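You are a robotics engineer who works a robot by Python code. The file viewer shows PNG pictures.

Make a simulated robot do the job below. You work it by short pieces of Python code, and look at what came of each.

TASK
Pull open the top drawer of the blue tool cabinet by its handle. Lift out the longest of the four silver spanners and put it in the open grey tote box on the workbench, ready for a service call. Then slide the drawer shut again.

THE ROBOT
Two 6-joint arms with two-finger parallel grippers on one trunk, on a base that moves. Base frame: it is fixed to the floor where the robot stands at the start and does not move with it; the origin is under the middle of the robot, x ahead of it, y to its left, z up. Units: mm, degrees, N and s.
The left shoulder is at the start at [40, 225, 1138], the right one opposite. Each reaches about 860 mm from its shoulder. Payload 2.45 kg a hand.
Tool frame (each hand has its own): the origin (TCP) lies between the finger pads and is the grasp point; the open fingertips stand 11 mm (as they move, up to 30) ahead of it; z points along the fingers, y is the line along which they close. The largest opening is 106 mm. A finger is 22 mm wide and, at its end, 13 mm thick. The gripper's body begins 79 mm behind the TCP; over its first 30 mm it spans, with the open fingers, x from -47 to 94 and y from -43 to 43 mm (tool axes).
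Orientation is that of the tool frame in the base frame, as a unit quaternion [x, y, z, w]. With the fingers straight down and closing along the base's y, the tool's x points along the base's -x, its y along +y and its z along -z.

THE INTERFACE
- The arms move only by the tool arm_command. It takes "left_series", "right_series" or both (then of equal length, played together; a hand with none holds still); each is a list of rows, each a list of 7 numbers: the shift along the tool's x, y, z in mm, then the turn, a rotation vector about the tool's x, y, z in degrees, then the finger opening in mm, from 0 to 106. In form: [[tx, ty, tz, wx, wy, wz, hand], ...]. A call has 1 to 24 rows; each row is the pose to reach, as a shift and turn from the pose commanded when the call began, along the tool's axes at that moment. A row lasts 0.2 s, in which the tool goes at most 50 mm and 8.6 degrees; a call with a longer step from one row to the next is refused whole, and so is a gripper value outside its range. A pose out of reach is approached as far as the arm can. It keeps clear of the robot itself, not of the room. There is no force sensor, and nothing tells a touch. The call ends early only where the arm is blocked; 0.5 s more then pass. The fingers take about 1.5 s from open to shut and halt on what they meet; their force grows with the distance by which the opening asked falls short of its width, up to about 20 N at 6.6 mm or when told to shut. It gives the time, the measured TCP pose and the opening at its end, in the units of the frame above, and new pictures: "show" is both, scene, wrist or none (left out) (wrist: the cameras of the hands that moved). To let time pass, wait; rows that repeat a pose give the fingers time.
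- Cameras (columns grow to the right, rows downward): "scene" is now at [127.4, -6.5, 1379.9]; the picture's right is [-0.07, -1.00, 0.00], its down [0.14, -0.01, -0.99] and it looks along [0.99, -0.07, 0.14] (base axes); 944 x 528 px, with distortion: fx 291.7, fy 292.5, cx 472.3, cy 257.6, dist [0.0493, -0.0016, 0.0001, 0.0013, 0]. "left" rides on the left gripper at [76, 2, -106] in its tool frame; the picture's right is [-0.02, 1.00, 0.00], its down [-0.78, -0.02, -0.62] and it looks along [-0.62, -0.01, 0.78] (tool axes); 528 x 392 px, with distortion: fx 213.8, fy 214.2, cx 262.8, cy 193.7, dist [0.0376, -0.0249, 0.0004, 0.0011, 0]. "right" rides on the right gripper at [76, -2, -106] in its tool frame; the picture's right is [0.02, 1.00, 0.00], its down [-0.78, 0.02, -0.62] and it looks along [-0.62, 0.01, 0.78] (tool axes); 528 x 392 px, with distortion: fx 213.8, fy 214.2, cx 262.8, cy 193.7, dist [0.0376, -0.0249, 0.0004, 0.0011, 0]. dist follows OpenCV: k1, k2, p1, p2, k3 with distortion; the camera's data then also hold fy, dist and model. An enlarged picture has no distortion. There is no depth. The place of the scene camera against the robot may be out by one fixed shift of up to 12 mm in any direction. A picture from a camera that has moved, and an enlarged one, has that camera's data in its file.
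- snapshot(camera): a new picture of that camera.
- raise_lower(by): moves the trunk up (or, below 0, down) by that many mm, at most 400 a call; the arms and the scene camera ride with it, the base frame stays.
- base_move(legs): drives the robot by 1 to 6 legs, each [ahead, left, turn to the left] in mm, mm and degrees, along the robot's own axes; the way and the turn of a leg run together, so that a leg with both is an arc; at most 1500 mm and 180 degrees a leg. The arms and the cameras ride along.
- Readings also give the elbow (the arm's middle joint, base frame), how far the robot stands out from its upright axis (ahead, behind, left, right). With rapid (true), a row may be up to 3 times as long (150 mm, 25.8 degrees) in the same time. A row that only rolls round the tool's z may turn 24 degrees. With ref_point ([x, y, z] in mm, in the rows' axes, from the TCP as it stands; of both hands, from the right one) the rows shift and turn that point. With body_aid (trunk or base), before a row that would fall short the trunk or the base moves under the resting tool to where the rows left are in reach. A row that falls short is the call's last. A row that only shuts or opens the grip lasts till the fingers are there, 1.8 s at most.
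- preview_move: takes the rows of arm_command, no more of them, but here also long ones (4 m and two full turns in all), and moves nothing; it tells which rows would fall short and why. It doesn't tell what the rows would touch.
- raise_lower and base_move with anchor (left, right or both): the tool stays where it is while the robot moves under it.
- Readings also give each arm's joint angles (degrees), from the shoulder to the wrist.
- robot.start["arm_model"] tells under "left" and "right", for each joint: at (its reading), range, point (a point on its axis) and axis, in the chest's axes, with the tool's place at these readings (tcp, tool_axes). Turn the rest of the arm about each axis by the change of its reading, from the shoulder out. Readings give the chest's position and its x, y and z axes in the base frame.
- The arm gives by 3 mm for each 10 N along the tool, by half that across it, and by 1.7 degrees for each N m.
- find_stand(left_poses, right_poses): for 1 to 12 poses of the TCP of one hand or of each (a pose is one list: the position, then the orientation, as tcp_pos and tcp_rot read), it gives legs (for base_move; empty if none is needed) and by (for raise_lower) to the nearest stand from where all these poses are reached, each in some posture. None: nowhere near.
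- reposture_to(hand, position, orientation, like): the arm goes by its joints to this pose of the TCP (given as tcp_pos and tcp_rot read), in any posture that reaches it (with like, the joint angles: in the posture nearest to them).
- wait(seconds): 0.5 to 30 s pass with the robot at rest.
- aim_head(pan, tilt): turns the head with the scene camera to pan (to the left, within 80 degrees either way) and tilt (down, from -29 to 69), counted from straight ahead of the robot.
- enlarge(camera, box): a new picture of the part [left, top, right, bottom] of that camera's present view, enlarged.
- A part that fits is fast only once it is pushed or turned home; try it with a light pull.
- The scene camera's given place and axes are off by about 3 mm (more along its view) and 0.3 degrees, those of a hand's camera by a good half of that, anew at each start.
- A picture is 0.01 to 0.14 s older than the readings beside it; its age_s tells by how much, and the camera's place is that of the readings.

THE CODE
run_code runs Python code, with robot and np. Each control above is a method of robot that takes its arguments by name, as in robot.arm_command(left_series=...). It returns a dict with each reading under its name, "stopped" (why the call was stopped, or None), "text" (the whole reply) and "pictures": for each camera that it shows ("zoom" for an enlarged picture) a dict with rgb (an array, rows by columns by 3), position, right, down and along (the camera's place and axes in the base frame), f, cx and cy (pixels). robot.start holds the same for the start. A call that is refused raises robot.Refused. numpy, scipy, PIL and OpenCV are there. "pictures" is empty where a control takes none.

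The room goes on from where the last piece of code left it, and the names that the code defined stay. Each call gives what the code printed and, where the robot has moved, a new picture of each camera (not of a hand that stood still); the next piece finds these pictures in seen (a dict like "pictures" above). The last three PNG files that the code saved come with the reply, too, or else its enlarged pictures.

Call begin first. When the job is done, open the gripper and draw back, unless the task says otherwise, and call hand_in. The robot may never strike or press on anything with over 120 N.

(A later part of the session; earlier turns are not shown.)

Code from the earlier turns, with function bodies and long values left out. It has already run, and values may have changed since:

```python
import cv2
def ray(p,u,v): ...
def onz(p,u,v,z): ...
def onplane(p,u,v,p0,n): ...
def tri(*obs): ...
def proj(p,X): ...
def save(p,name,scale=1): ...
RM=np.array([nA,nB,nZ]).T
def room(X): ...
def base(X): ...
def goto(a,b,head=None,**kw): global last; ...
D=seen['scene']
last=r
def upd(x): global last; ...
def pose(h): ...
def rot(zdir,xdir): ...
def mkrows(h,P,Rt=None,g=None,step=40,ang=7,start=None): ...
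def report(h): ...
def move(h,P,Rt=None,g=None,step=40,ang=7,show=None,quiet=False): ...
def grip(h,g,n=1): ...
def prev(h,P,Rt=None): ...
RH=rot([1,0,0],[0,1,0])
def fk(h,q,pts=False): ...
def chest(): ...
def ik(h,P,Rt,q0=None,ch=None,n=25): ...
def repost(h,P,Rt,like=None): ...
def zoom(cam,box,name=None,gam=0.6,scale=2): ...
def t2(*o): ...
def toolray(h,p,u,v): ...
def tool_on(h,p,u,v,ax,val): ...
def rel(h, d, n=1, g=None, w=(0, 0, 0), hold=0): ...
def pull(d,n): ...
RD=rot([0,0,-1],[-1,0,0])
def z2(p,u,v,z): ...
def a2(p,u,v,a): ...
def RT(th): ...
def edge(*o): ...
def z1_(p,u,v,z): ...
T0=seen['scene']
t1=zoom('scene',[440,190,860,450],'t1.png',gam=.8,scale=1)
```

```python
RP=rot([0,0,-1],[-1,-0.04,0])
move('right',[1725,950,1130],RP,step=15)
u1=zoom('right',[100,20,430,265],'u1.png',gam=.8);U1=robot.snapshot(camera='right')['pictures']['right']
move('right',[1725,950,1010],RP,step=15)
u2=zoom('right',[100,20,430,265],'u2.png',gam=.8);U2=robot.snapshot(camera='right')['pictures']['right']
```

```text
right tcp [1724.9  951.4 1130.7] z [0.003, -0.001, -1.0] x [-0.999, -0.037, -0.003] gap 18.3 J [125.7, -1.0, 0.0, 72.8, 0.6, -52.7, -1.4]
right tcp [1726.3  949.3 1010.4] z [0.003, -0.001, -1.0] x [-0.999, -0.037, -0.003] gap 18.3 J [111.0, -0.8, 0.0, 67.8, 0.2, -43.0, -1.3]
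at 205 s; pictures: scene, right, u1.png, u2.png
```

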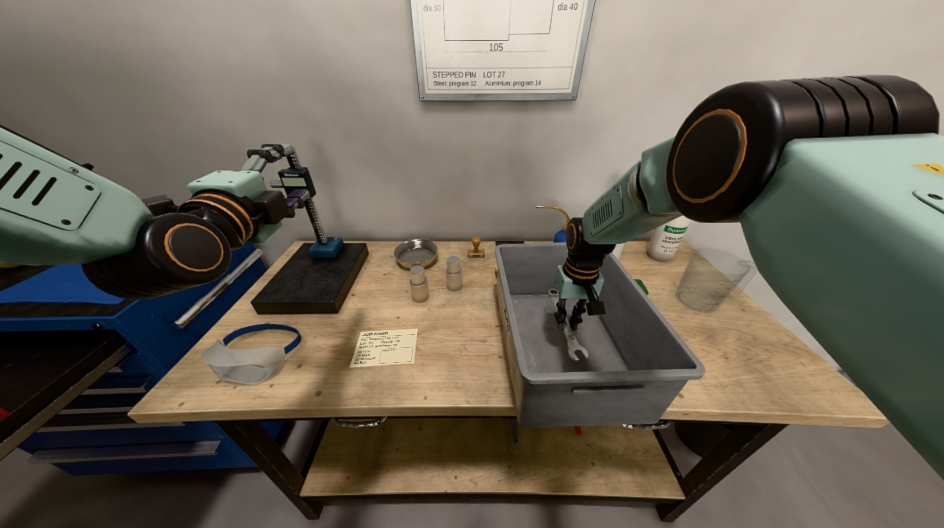

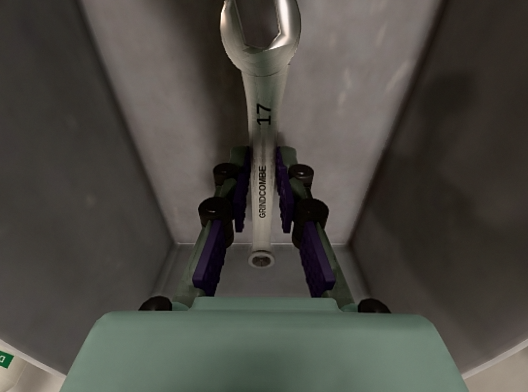

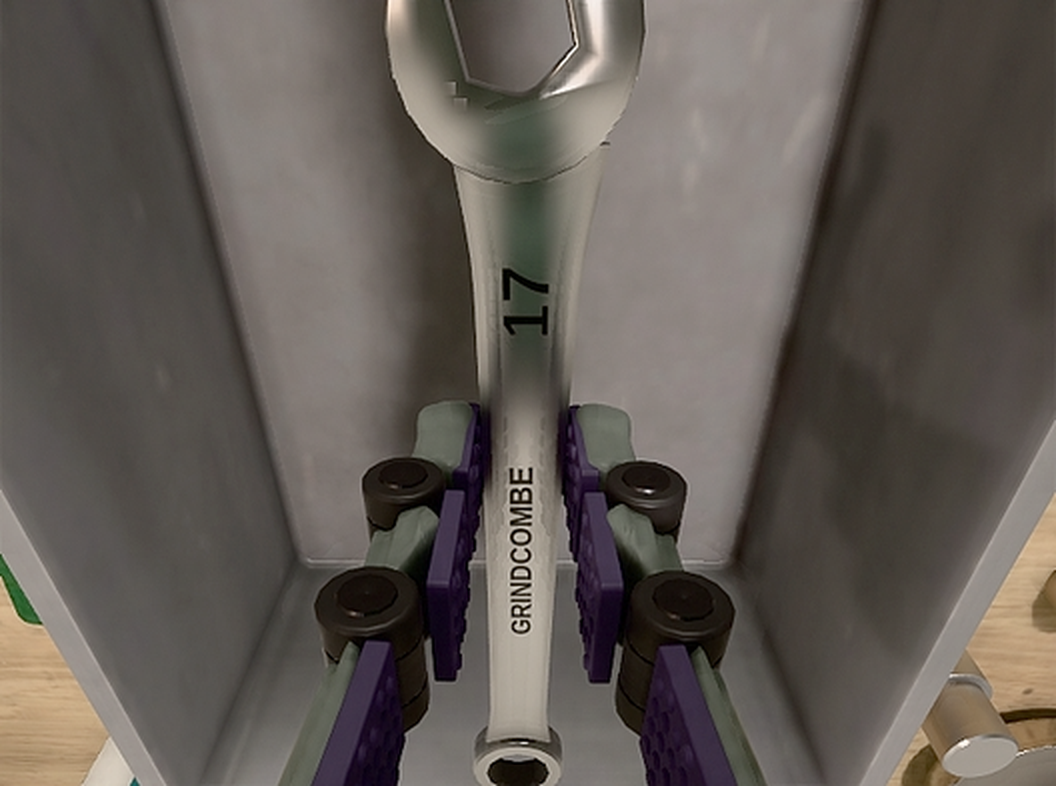

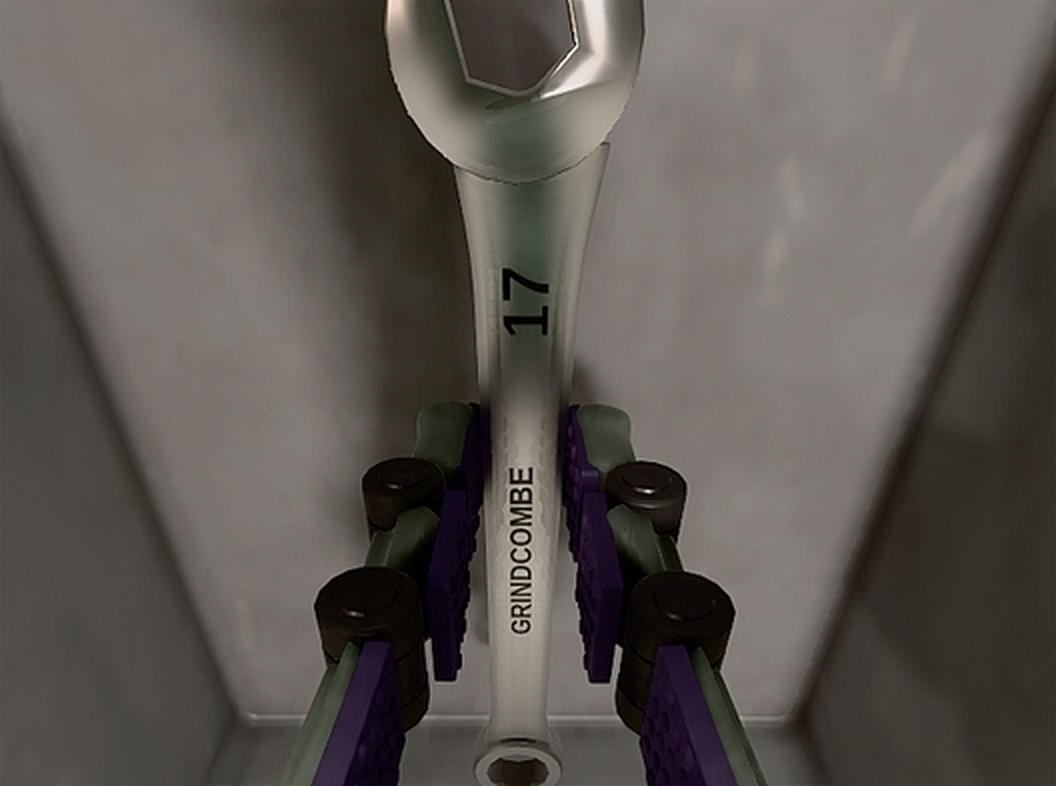

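```python
print(t2((u1,302,560),(u2,244,716)))
print(t2((u1,735,563),(u2,795,720)))
print(t2((u1,703,137),(u2,773,250)))
print(t2((u1,712,92),(u2,792,190)))
print(t2((u1,778,140),(u2,930,205)))
X,e=tri((t1,369,210),(u2,122,358),(u1,151,280));print(room(X),e)
```

```text
(array([1926.2,  825.6,  903.2]), [0.2, 0.2])
(array([1913.6, 1094.7,  902.7]), [1.0, 1.0])
(array([1686.3, 1010.3,  946.9]), [6.0, 6.0])
(array([1673.7, 1011.8,  943.2]), [6.2, 6.2])
(array([1683. , 1048.5,  927.9]), [0.7, 0.7])
[1919.2  829.1  914.8] [6.6, 4.8, 1.8]
at 205 s; pictures: none, as the robot has not moved
```

```python
move('right',[1725,950,978],RP,step=8)
u3=zoom('right',[100,20,430,265],'u3.png',gam=.8)
u3b=zoom('scene',[510,270,690,380],'u3b.png',gam=.8,scale=1)
def enh(p):
    g=cv2.cvtColor(p['rgb'],cv2.COLOR_RGB2GRAY).astype(np.float32);g=cv2.GaussianBlur(g,(0,0),1.2)
    return np.clip(128+12*(g-cv2.GaussianBlur(g,(0,0),8)),0,255).astype(np.uint8)
# plane sweep over the floor height
def ortho(p,z,As,Bs):
    AA,BB=np.meshgrid(As,Bs,indexing='ij');X=np.stack([AA,BB,np.full_like(AA,z)],-1)@RM.T-p['position']
    c=[X@p[k] for k in('right','down','along')]
    return cv2.remap(enh(p),(p['f']*c[0]/c[2]+p['cx']).astype(np.float32),(p['f']*c[1]/c[2]+p['cy']).astype(np.float32),cv2.INTER_LINEAR).astype(float)
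As=np.arange(1690,1790,1.);Bs=np.arange(1005,1060,1.)
for a,b in((u1,u2),(u2,u3),(u1,u3)):
    sc=[(np.corrcoef(ortho(a,z,As,Bs).ravel(),ortho(b,z,As,Bs).ravel())[0,1].round(2),z) for z in np.arange(890,950,1.)]
    print(sorted(sc)[-3:])
```

```text
right tcp [1724.6  951.   978.4] z [-0.005, 0.004, -1.0] x [-0.999, -0.043, 0.004] gap 18.3 J [106.5, -0.7, 0.0, 65.2, 0.7, -41.6, -2.2]
[(np.float64(0.6), np.float64(931.0)), (np.float64(0.6), np.float64(933.0)), (np.float64(0.61), np.float64(932.0))]
[(np.float64(0.5), np.float64(931.0)), (np.float64(0.51), np.float64(929.0)), (np.float64(0.51), np.float64(930.0))]
[(np.float64(0.49), np.float64(931.0)), (np.float64(0.5), np.float64(929.0)), (np.float64(0.5), np.float64(930.0))]
at 207 s; pictures: scene, right, u3.png, u3b.png
```

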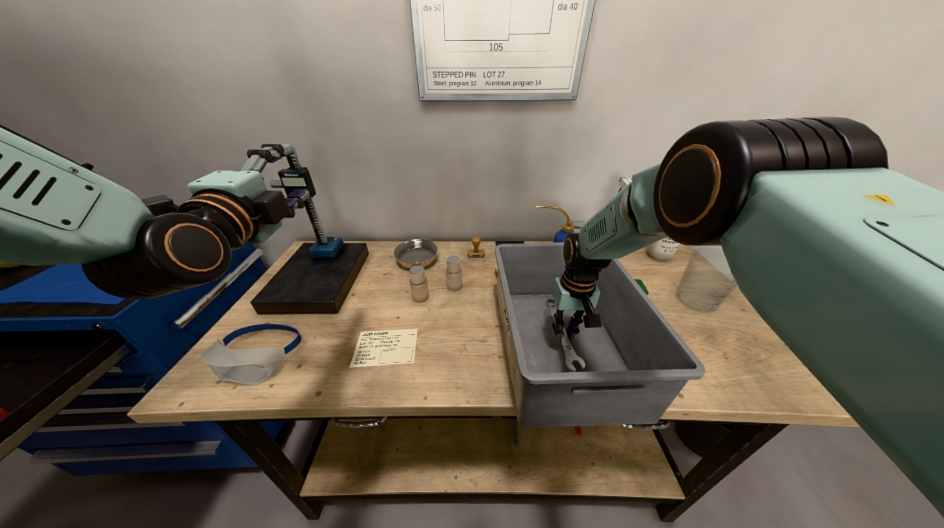

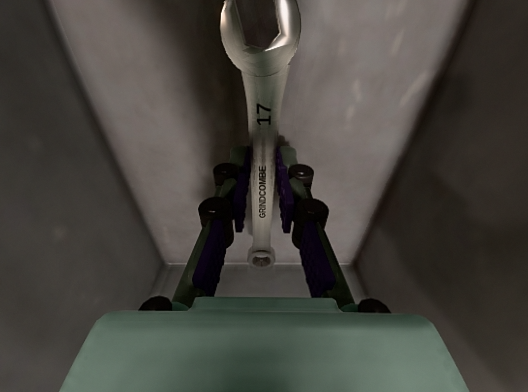

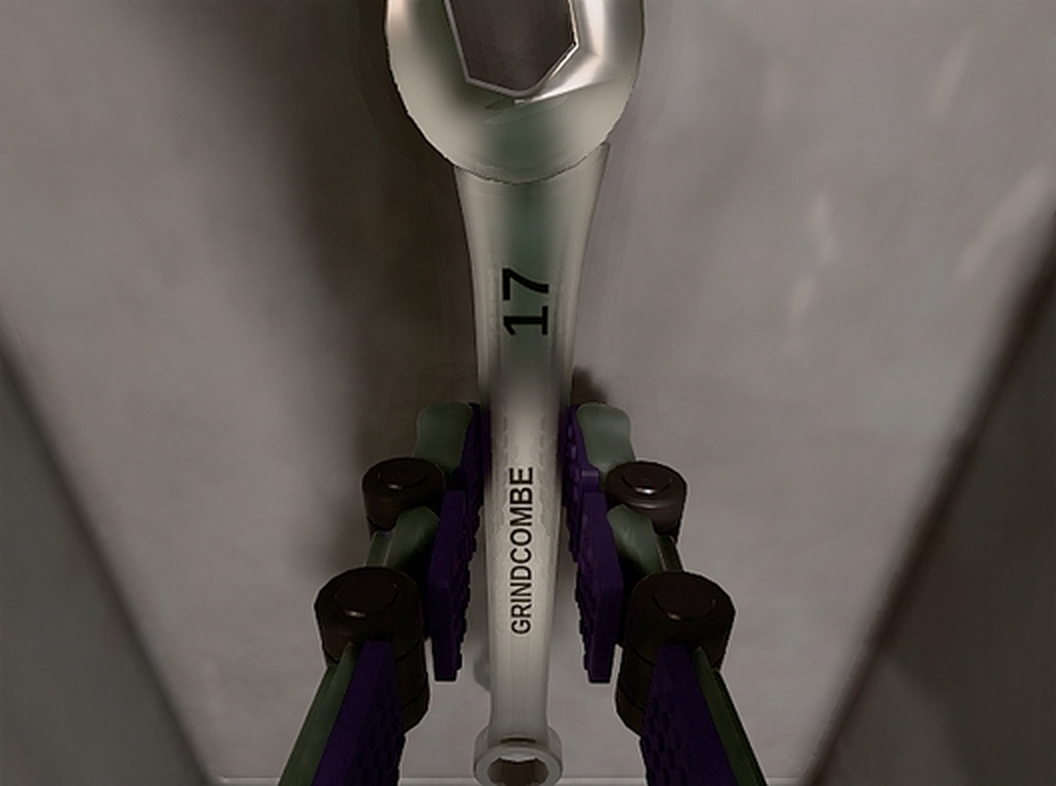

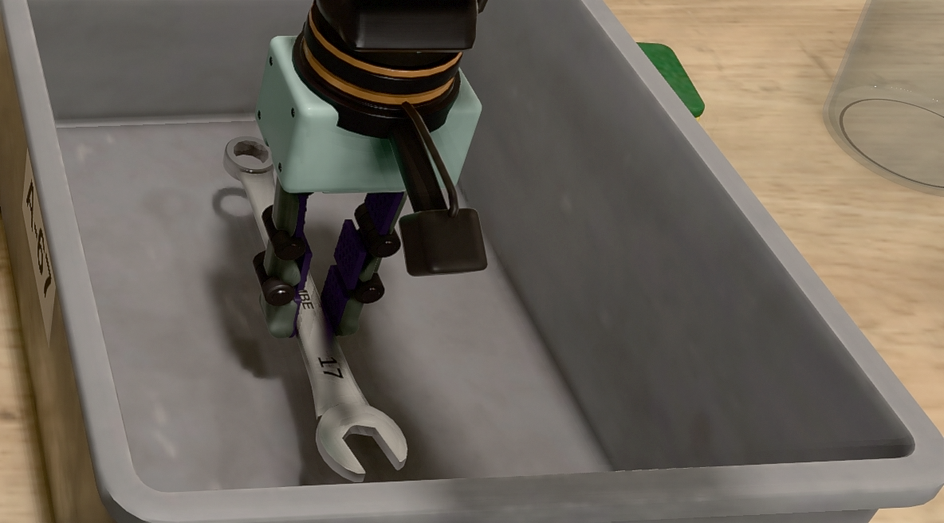

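```python
move('right',[1725,905,985],RP,step=10)
u4=zoom('right',[290,10,500,200],'u4.png',gam=.8)
U4=robot.snapshot(camera='right')['pictures']['right']
move('right',[1725,975,985],RP,step=10)
u5=zoom('right',[290,10,500,200],'u5.png',gam=.8)
As=np.arange(1665,1740,1.);Bs=np.arange(1020,1065,1.)
res=[]
for z in np.arange(890,950,1.):
    for da in (-3,-2,-1,0,1,2,3):
        res.append((np.corrcoef(ortho(u4,z,As,Bs).ravel(),ortho(u5,z,As+da,Bs).ravel())[0,1].round(3),z,da))
print(sorted(res)[-5:])
move('right',[1725,950,975],RP,step=10)
```

```text
right tcp [1724.5  903.6  986.2] z [-0.006, -0.001, -1.0] x [-0.999, -0.043, 0.006] gap 18.3 J [107.3, 4.7, 0.0, 65.1, -2.2, -42.4, -5.1]
right tcp [1724.4  976.1  983.8] z [0.004, -0.003, -1.0] x [-0.999, -0.043, -0.004] gap 18.3 J [107.4, -3.9, 0.0, 65.9, 1.5, -41.3, 0.3]
[(np.float64(0.799), np.float64(902.0), 0), (np.float64(0.8), np.float64(900.0), 1), (np.float64(0.805), np.float64(902.0), 1), (np.float64(0.808), np.float64(901.0), 0), (np.float64(0.817), np.float64(901.0), 1)]
right tcp [1723.8  950.1  975. ] z [0.003, -0.001, -1.0] x [-0.999, -0.035, -0.003] gap 18.3 J [106.2, -0.9, 0.0, 65.4, 0.2, -40.6, -1.1]
at 212 s; pictures: scene, right, u4.png, u5.png
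```

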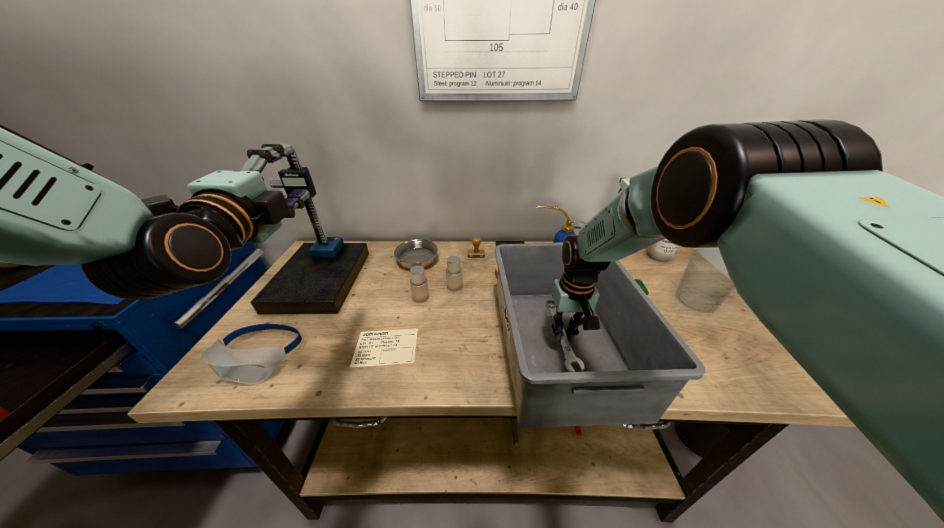

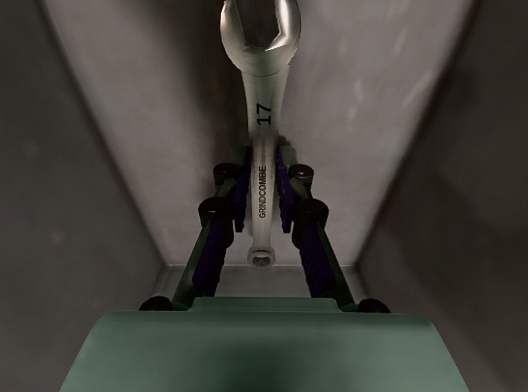

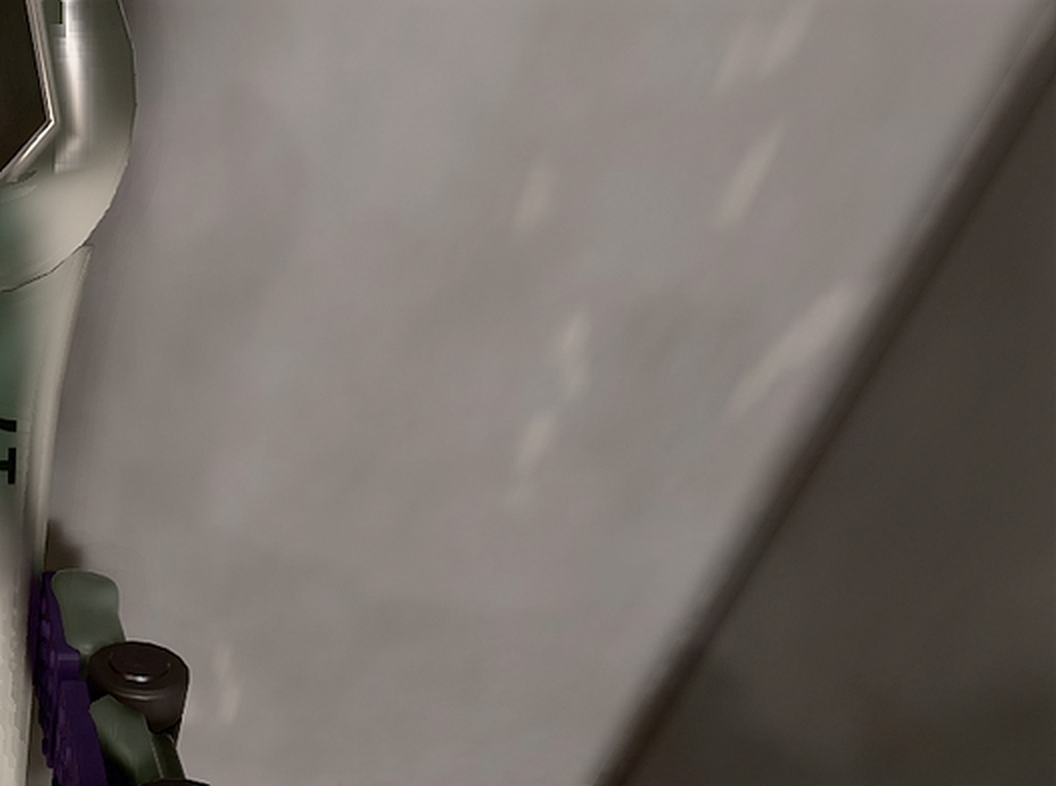

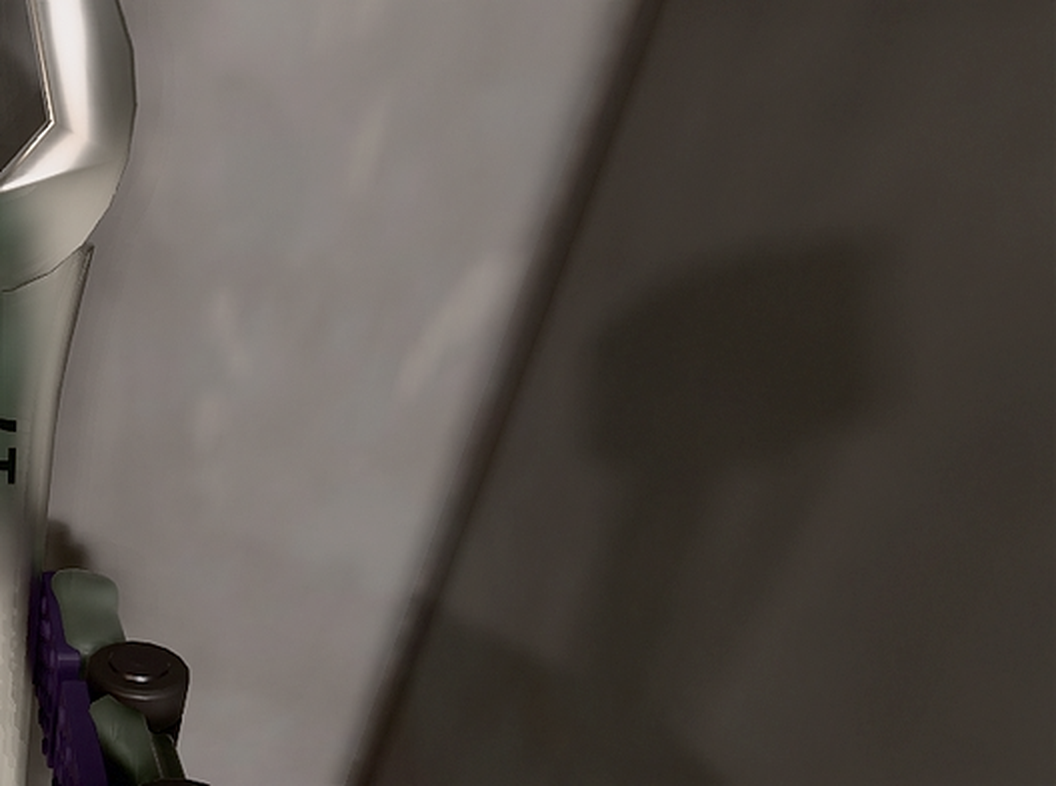

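```python
move('right',[1725,950,948],RP,step=6)
def sp():
    z=robot.enlarge(camera='right',box=[200,20,330,290])['pictures']['zoom'];return cv2.cvtColor(z['rgb'],cv2.COLOR_RGB2GRAY).astype(np.float32),z
ref,zr=sp()
def shift(a,b,uv,r_=16):
    o,d=ray(seen['right'],*uv);u,v=zr['cx']+zr['f']*(uv[0]-262.8)/213.8,zr['cy']+zr['f']*(uv[1]-193.7)/214.2
    u,v=int(u),int(v);t=a[v-r_:v+r_,u-r_:u+r_];w=b[v-r_-8:v+r_+8,u-r_-8:u+r_+8]
    m=cv2.matchTemplate(w,t,cv2.TM_CCOEFF_NORMED);j,i=np.unravel_index(m.argmax(),m.shape);return (int(i-8),int(j-8),round(float(m.max()),2))
for k in range(4):
    rel('right',[0,0,-2.5],n=2)
    cur,_=sp();sh=[shift(ref,cur,uv) for uv in((264,113),(262,258),(262,48))];print(sh)
    if any(abs(s_[1])>=2 for s_ in sh): break
u6b=zoom('scene',[530,290,630,380],'u6b.png',gam=.8,scale=1)
```

```text
right tcp [1726.   951.   946.9] z [-0.001, 0.006, -1.0] x [-0.999, -0.041, 0.001] gap 18.3 J [101.6, -0.6, 0.0, 61.0, 0.7, -40.6, -2.1]
right tcp [1726.9  949.1  945. ] z [-0.001, 0.006, -1.0] x [-0.999, -0.041, 0.001] gap 18.3 J [101.1, -0.6, 0.0, 60.5, 0.6, -40.6, -2.0]
[(0, 0, 1.0), (0, 0, 1.0), (0, 0, 1.0)]
right tcp [1728.4  949.   942. ] z [-0.001, 0.006, -1.0] x [-0.999, -0.041, 0.001] gap 18.3 J [100.5, -0.6, 0.0, 59.7, 0.6, -40.8, -2.0]
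[(0, 0, 1.0), (0, 0, 0.96), (0, 0, 0.99)]
right tcp [1727.1  949.9  940.1] z [-0.001, 0.006, -1.0] x [-0.999, -0.041, 0.001] gap 18.3 J [100.3, -0.6, 0.0, 59.7, 0.6, -40.5, -2.0]
[(0, 0, 1.0), (0, 0, 0.74), (0, 0, 0.99)]
right tcp [1726.5  948.4  938.7] z [-0.001, 0.006, -1.0] x [-0.999, -0.041, 0.001] gap 18.3 J [99.9, -0.6, 0.0, 59.4, 0.6, -40.5, -2.0]
[(0, 0, 1.0), (0, 0, 0.68), (0, 0, 0.98)]
at 217 s; pictures: scene, right, u6b.png
```

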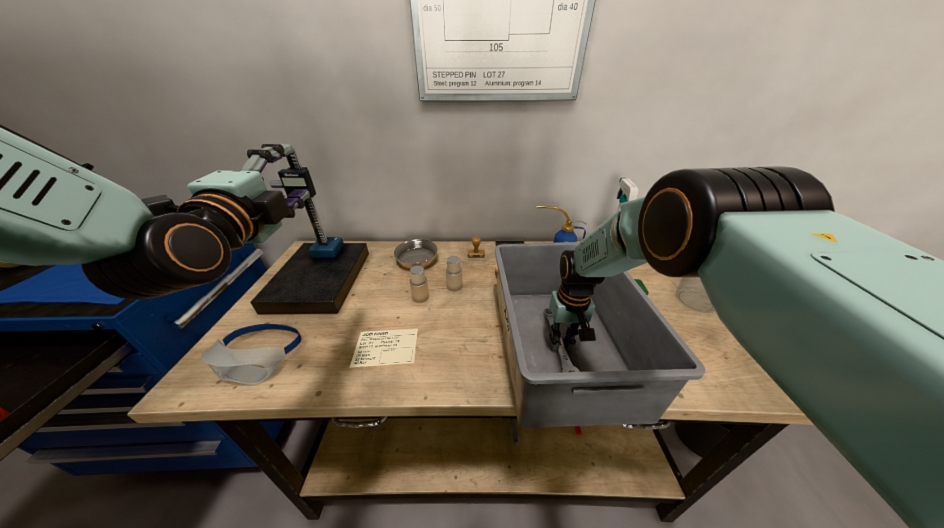

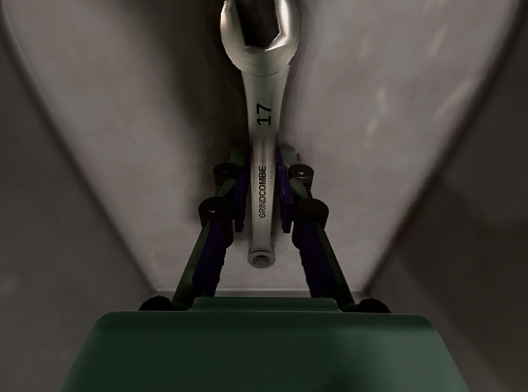

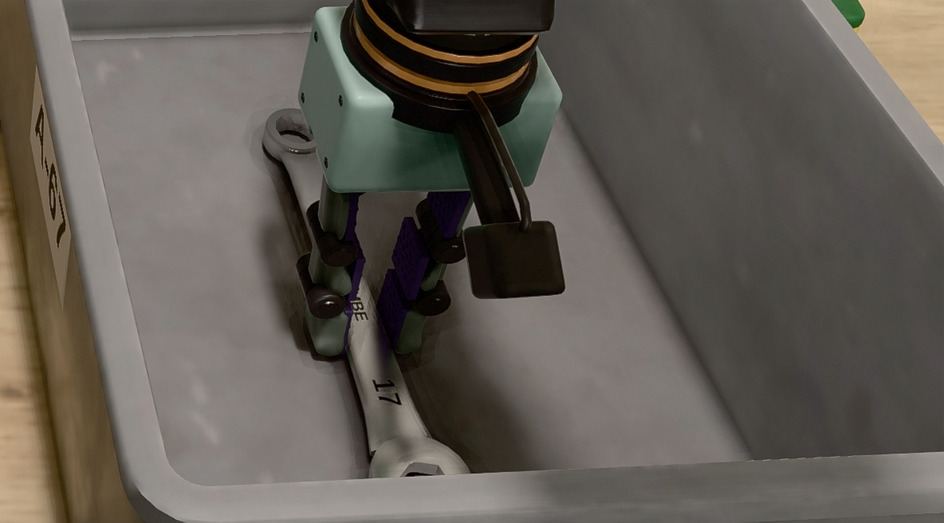

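```python
ref,zr=sp()
for k in range(3):
    z_0=pose('right')[0][2]
    rel('right',[0,0,-2],n=2)
    cur,_=sp();sh=[shift(ref,cur,uv) for uv in((264,113),(262,258),(262,48))];print(sh)
    if any(abs(s_[1])>=1 for s_ in sh): break
u7b=zoom('scene',[530,290,630,380],'u7b.png',gam=.8,scale=1)
```

```text
right tcp [1727.   948.8  934.9] z [-0.001, 0.006, -1.0] x [-0.999, -0.041, 0.001] gap 18.3 J [99.4, -0.5, 0.0, 59.0, 0.5, -40.5, -2.1]
[(0, 0, 1.0), (0, 0, 0.9), (0, 0, 1.0)]
right tcp [1728.2  950.   934.8] z [0.002, 0.005, -1.0] x [-0.999, -0.041, -0.002] gap 18.3 J [99.2, -0.6, 0.0, 58.8, 0.5, -40.3, -2.0]
[(0, 0, 1.0), (0, 1, 0.8), (0, 0, 0.99)]
at 218 s; pictures: scene, right, u7b.png
```

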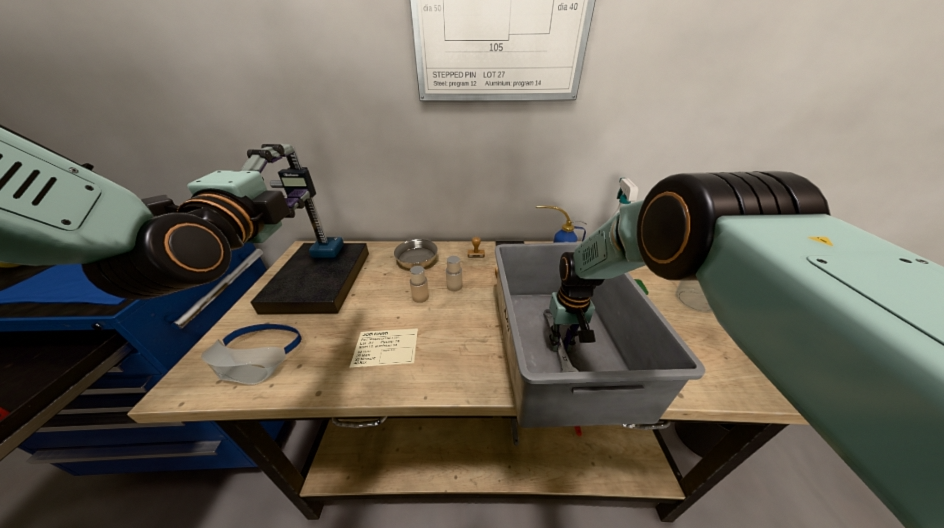

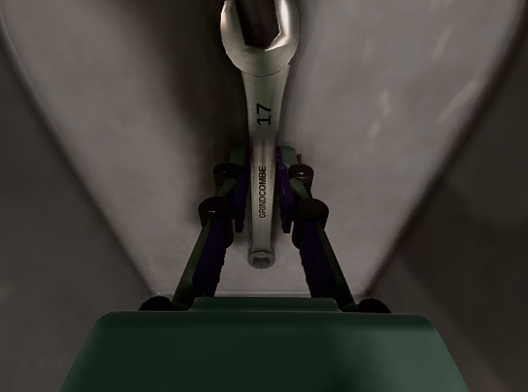

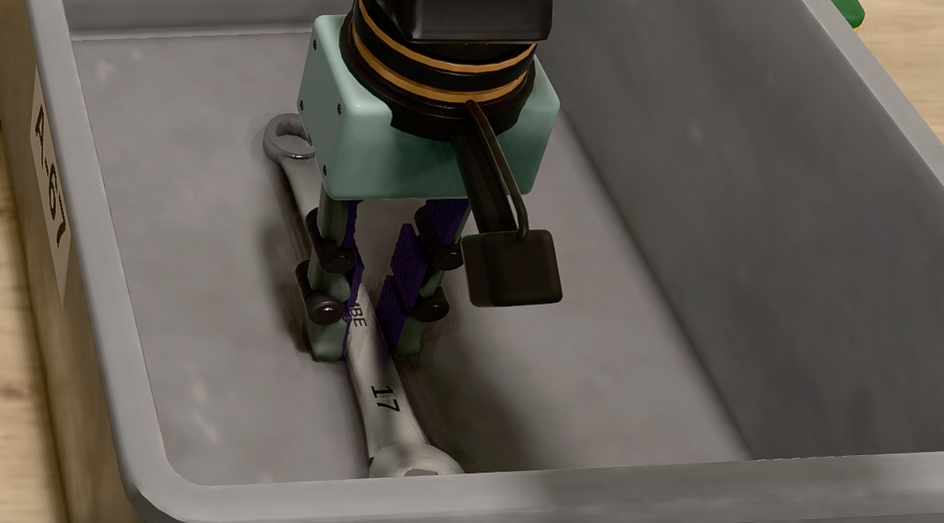

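```python
grip('right',45)
rel('right',[0,0,40],n=5)
move('right',[1720,950,1200],RP,step=25)
move('right',[1620,945,1280],RD,step=25)
u8=zoom('scene',[480,225,730,440],'u8.png',gam=.8,scale=1)
```

```text
right tcp [1728.2  950.1  934.8] z [0.002, 0.005, -1.0] x [-0.999, -0.041, -0.002] gap 44.7 J [99.2, -0.6, 0.0, 58.8, 0.5, -40.3, -2.0]
right tcp [1726.4  948.6  973.6] z [0.002, 0.005, -1.0] x [-0.999, -0.041, -0.002] gap 44.7 J [105.4, -0.6, 0.0, 63.9, 0.6, -41.4, -2.0]
right tcp [1721.7  951.9 1198.8] z [-0.003, -0.004, -1.0] x [-0.999, -0.039, 0.003] gap 44.7 J [132.4, -1.2, 0.0, 71.9, 0.6, -60.8, -1.5]
right tcp [1618.   945.5 1280.6] z [0.005, -0.002, -1.0] x [-1.0, -0.001, -0.005] gap 44.7 J [156.2, -0.4, 0.0, 97.2, 0.3, -58.7, 0.2]
at 225 s; pictures: scene, right, u8.png
```

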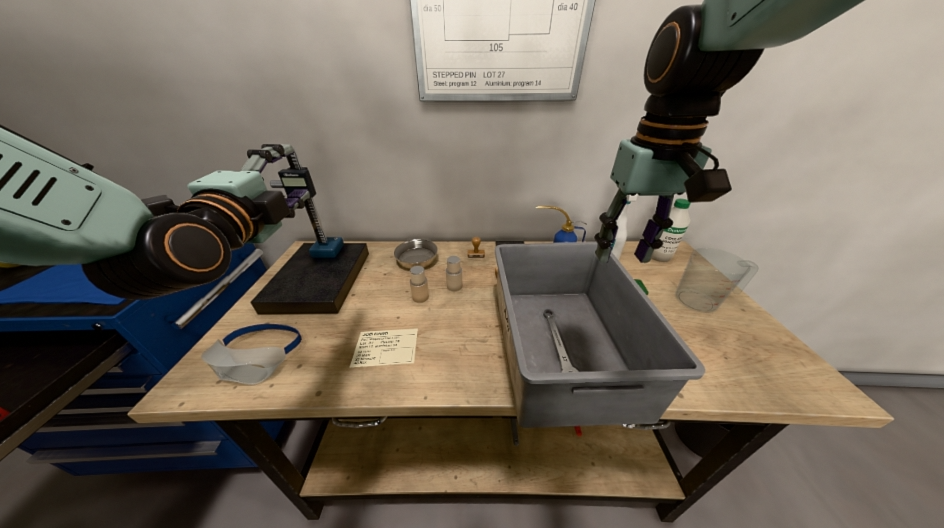

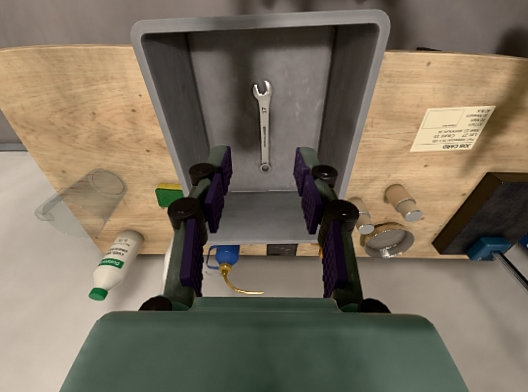

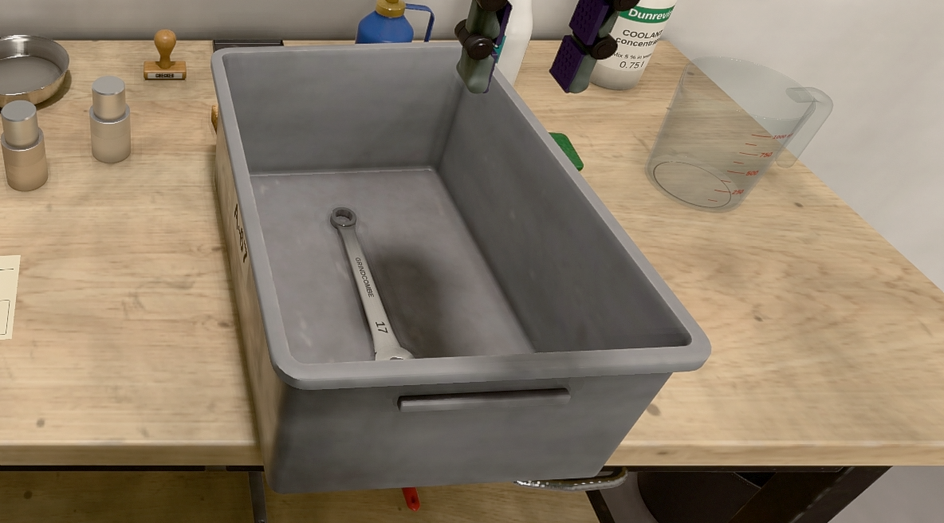

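```python
goto(740,1168)
goto(730,2120)
upd(robot.raise_lower(by=-210));report('left');report('right')
upd(robot.aim_head(pan=10,tilt=30))
print(room([*last['robot x, y, heading'][:2],0]))
move('left',[1290,2365,1080],RH,g=54,step=25)
move('left',[1290,2355,916],RH,g=54,step=25)
n1=zoom('left',[170,60,360,202],'n1.png')
```

```text
stopped None room [ 725.2 1163.2    0. ] -53.4
stopped None room [ 728.7 2130.4    0. ] -53.7
left tcp [1311.1 2423.8 1132.1] z [1.0, 0.004, 0.0] x [-0.004, 1.0, -0.003] gap 60.1 J [153.5, 25.0, 0.0, 128.9, -12.2, 63.7, -107.1]
right tcp [1217.9 1911.9 1071.1] z [0.004, 0.004, -1.0] x [-1.0, 0.001, -0.004] gap 44.7 J [156.1, -0.2, 0.0, 97.2, 0.4, -58.9, 0.0]
[ 728.7 2130.5    0. ]
left tcp [1290.  2368.4 1080.9] z [1.0, 0.004, 0.0] x [-0.004, 1.0, -0.003] gap 54.0 J [143.9, 3.0, 0.0, 133.5, -1.8, 79.5, -92.0]
left tcp [1293.3 2353.4  913.7] z [1.0, -0.005, -0.002] x [0.005, 1.0, 0.007] gap 54.0 J [111.4, -1.7, 0.0, 118.3, 1.1, 96.8, -89.6]
at 255 s; pictures: scene, right, left, n1.png
```

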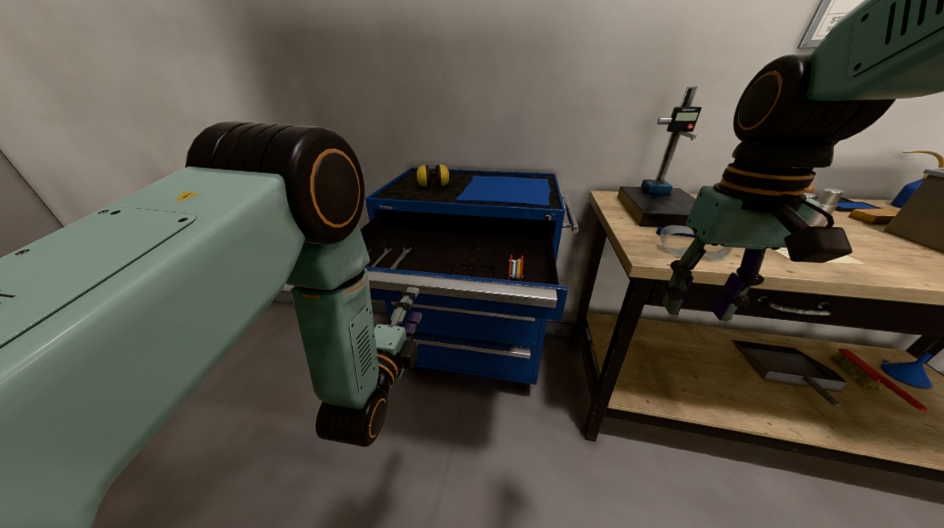

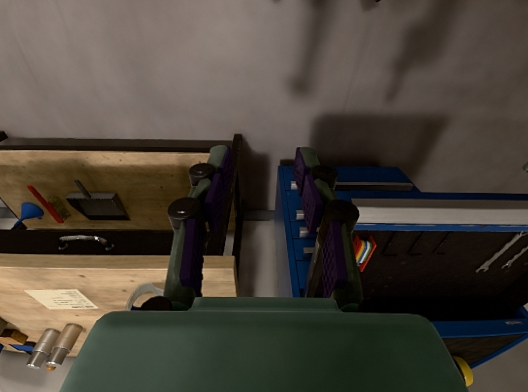

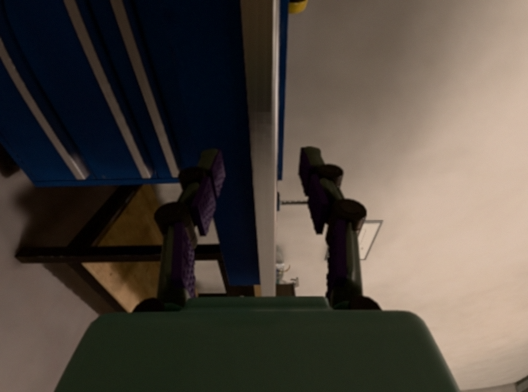

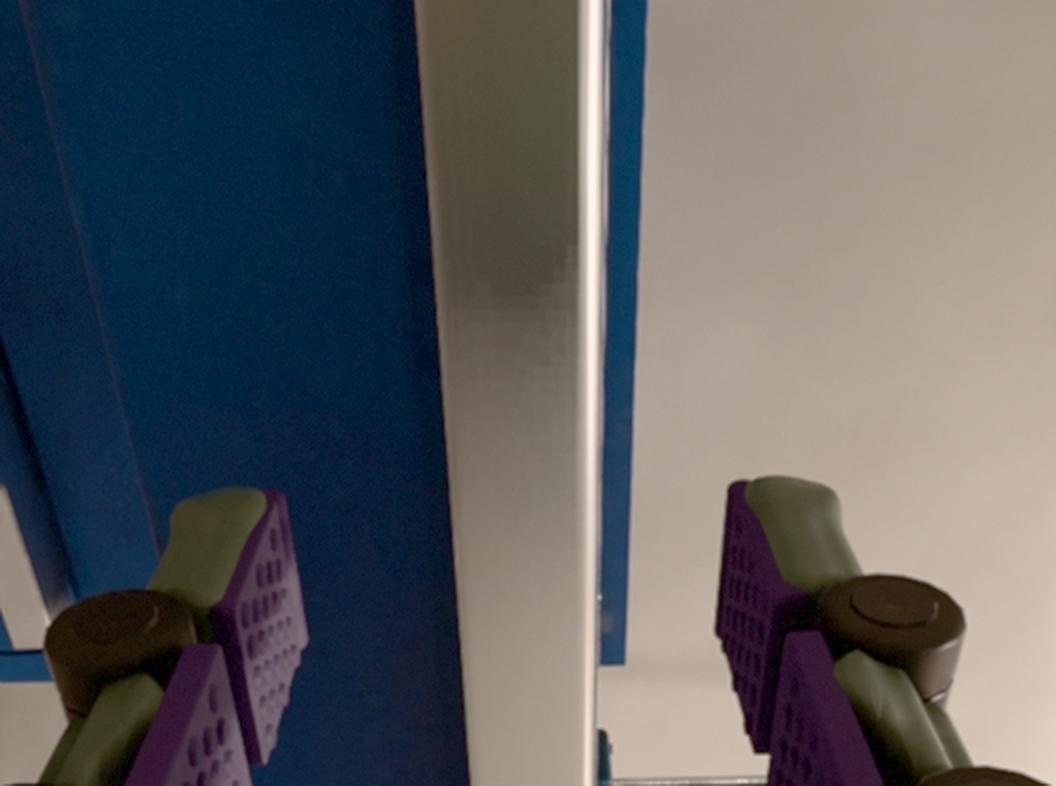

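```python
for a in (1355,1365,1375):
    print(a,a2(n1,415,10,a),a2(n1,605,10,a),a2(n1,469,780,a),a2(n1,597,780,a))
move('left',[1335,2355,915.5],RH,g=54,step=12)
n2=zoom('left',[170,100,360,242],'n2.png')
```

```text
1355 [1355.  2408.9  902.7] [1355.  2408.3  925.7] [1355.  2285.7  902.5] [1355.  2285.1  926.2]
1365 [1365.  2407.7  901.9] [1365.  2406.9  926.3] [1365.  2277.1  901.7] [1365.  2276.4  926.8]
1375 [1375.  2406.4  901.1] [1375.  2405.6  926.9] [1375.  2268.6  900.8] [1375.  2267.8  927.4]
left tcp [1334.1 2354.8  915.5] z [1.0, -0.005, -0.001] x [0.005, 1.0, -0.003] gap 54.0 J [111.3, -1.0, 0.0, 110.7, 0.5, 89.4, -89.5]
at 256 s; pictures: scene, left, n2.png
```

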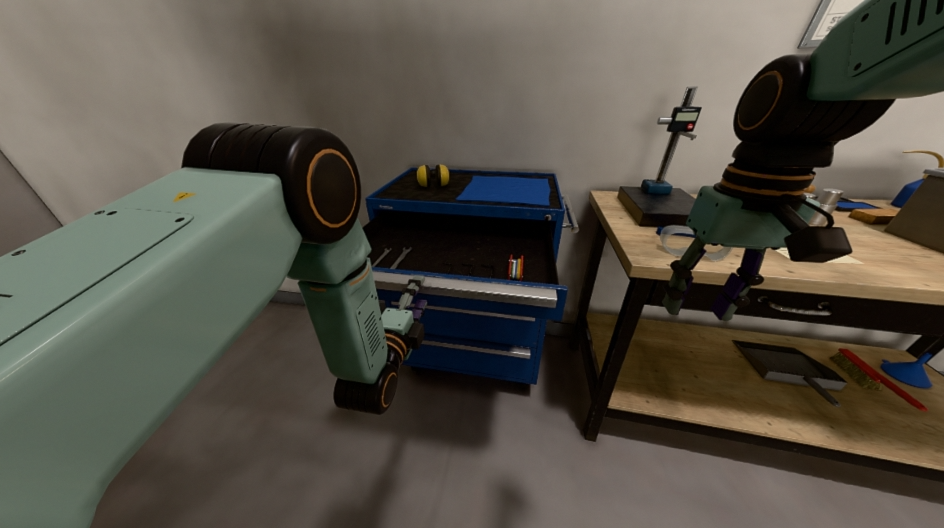

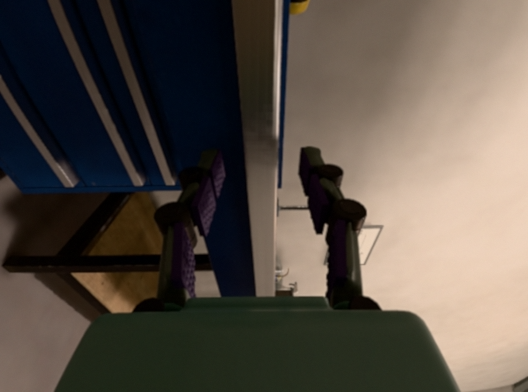

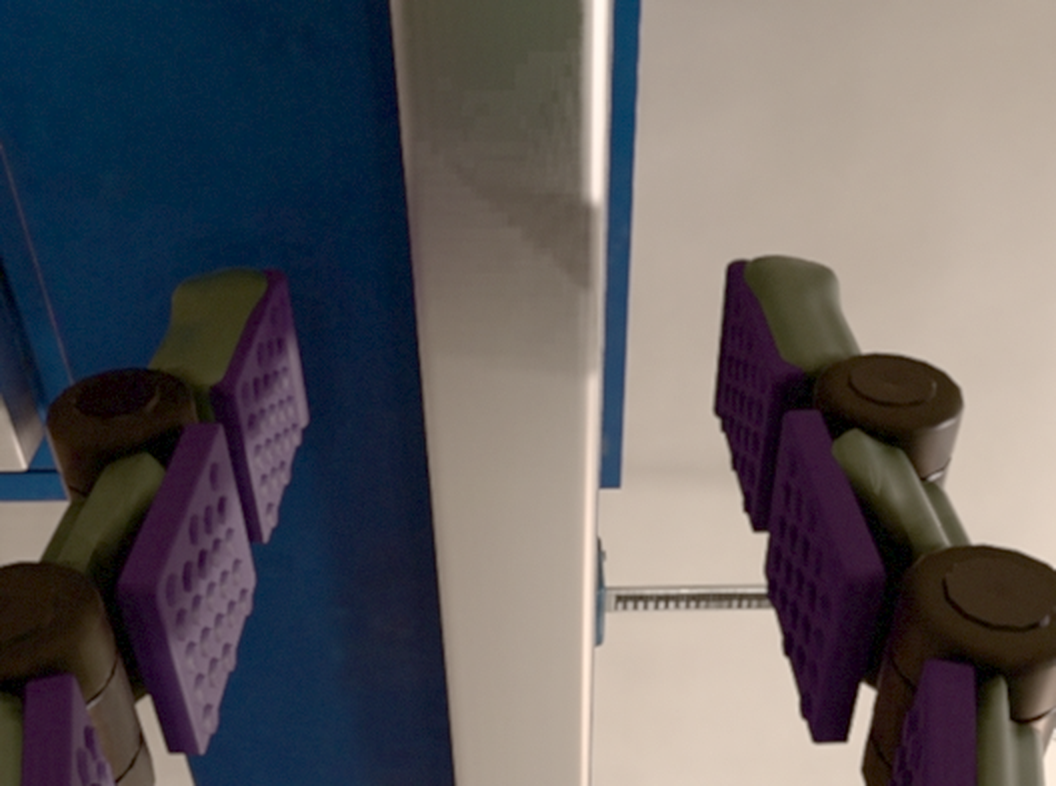

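```python
rel('left',[21,0,0],n=4)
grip('left',0,2)
n3=zoom('left',[170,100,360,242],'n3.png')
rows=[[0,0,float(175*(1-np.cos(np.pi*i/20))/2),0,0,0,0] for i in range(1,21)]
t=robot.preview_move(left_series=rows)['text'];print(t)
if 'every row' in t and last['left_finger_gap']>20:
    upd(robot.arm_command(left_series=rows));report('left')
n4=zoom('left',[170,100,360,242],'n4.png')
```

```text
left tcp [1354.2 2354.2  916.3] z [1.0, -0.005, -0.001] x [0.005, 1.0, -0.003] gap 54.0 J [110.9, -1.1, 0.0, 106.9, 0.5, 86.0, -89.5]
left tcp [1354.2 2354.3  916.4] z [1.0, 0.004, -0.0] x [-0.004, 1.0, 0.0] gap 23.5 J [110.8, -1.4, 0.0, 106.8, 1.2, 86.1, -89.6]
every row is in reach
left tcp [1529.7 2355.   916.2] z [1.0, -0.0, 0.006] x [0.0, 1.0, -0.0] gap 23.5 J [96.5, -0.8, 0.0, 59.3, 0.8, 53.1, -90.4]
at 263 s; pictures: scene, left, n3.png, n4.png
```

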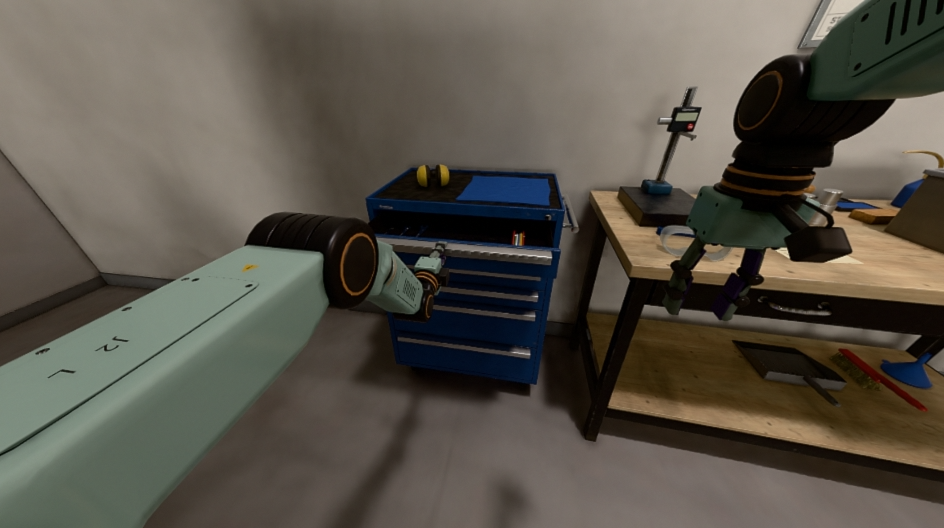

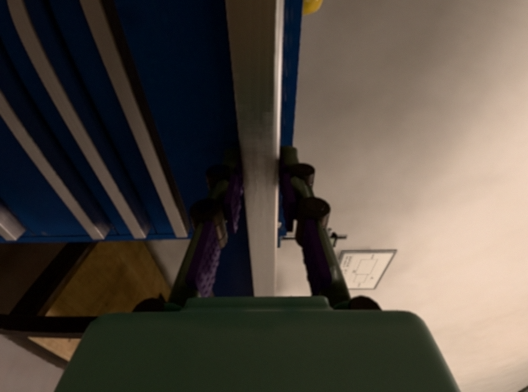

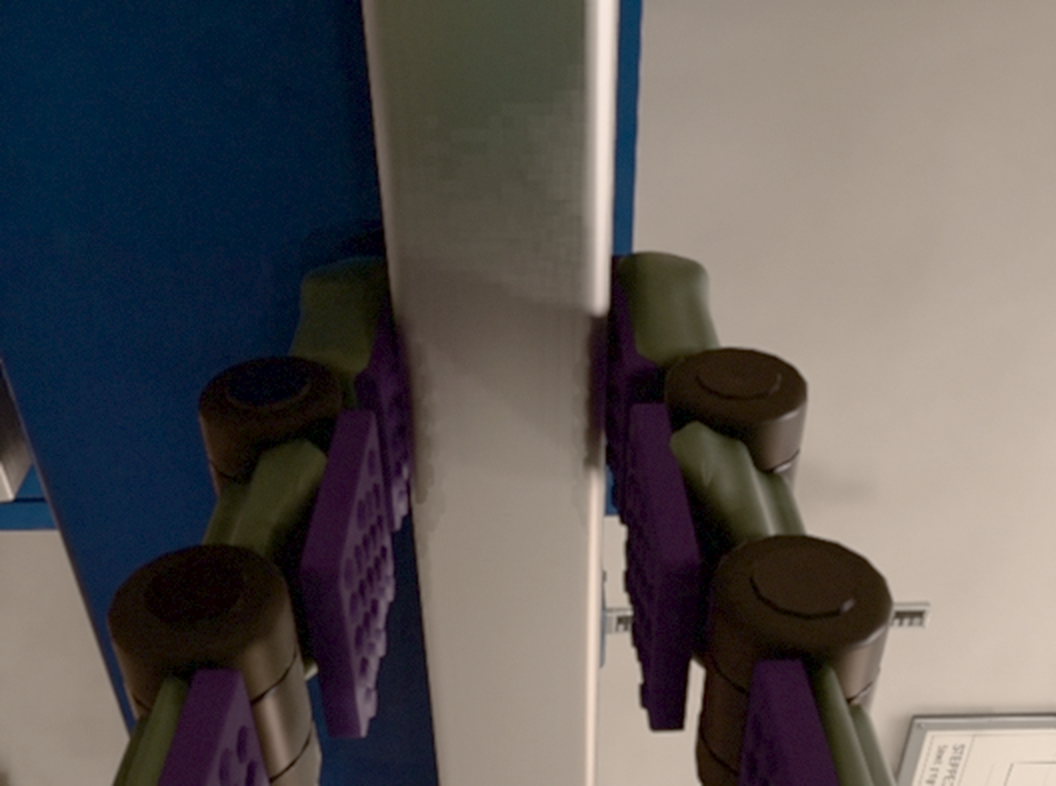

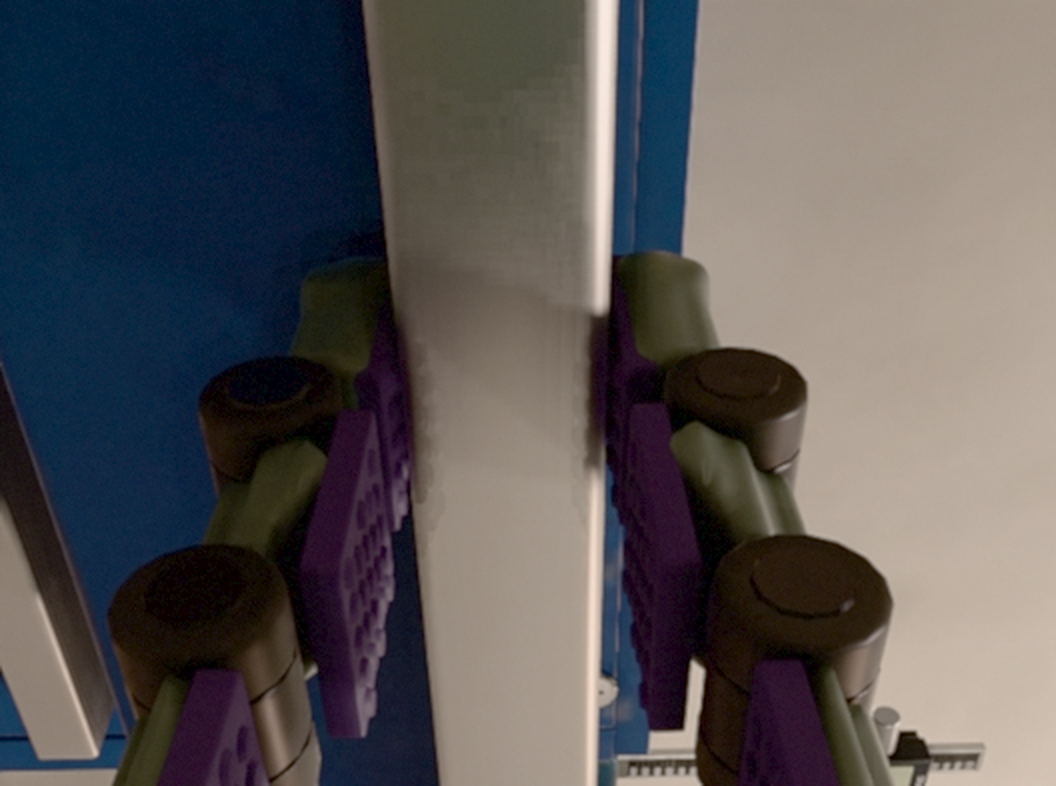

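```python
upd(robot.base_move(legs=[[215,0,0]],anchor='left'));report('left');report('right')
d=1716-pose('left')[0][0]
rows=[[0,0,float(d*(1-np.cos(np.pi*i/22))/2),0,0,0,0] for i in range(1,23)]
t=robot.preview_move(left_series=rows)['text'];print(t)
if 'every row' in t and not last['stopped']:
    upd(robot.arm_command(left_series=rows));report('left')
    for k in range(4):
        pull(-4,2)
n5=zoom('left',[170,100,360,242],'n5.png')
n5b=zoom('scene',[400,200,620,323],'n5b.png',scale=1)
```

```text
left tcp [1535.6 2355.2  916.3] z [1.0, 0.007, 0.01] x [-0.007, 1.0, -0.0] gap 23.2 J [111.3, -1.7, 0.0, 114.1, 2.0, 93.3, -89.3]
right tcp [1433.3 1910.6 1070. ] z [0.003, 0.004, -1.0] x [-1.0, 0.004, -0.003] gap 44.7 J [156.1, 0.0, 0.0, 97.4, 0.3, -58.6, 0.0]
every row is in reach
left tcp [1714.3 2354.   916.2] z [1.0, 0.005, 0.013] x [-0.005, 1.0, 0.0] gap 23.2 J [100.9, -0.7, 0.0, 71.1, 1.3, 60.9, -90.5]
asked -4 got -5.6 a 1719.9 gap 23.2 [100.3, -0.7, 0.0, 69.3, 1.3, 59.8, -90.5]
asked -4 got -6.0 a 1725.9 gap 23.2 [99.8, -0.7, 0.0, 67.8, 1.3, 58.8, -90.6]
asked -4 got -1.9 a 1727.8 gap 23.7 [99.4, -0.7, 0.0, 66.8, 1.3, 58.1, -90.6]
asked -4 got -1.5 a 1729.3 gap 23.7 [99.1, -0.7, 0.0, 66.0, 1.3, 57.6, -90.6]
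at 276 s; pictures: scene, right, left, n5.png, n5b.png
```

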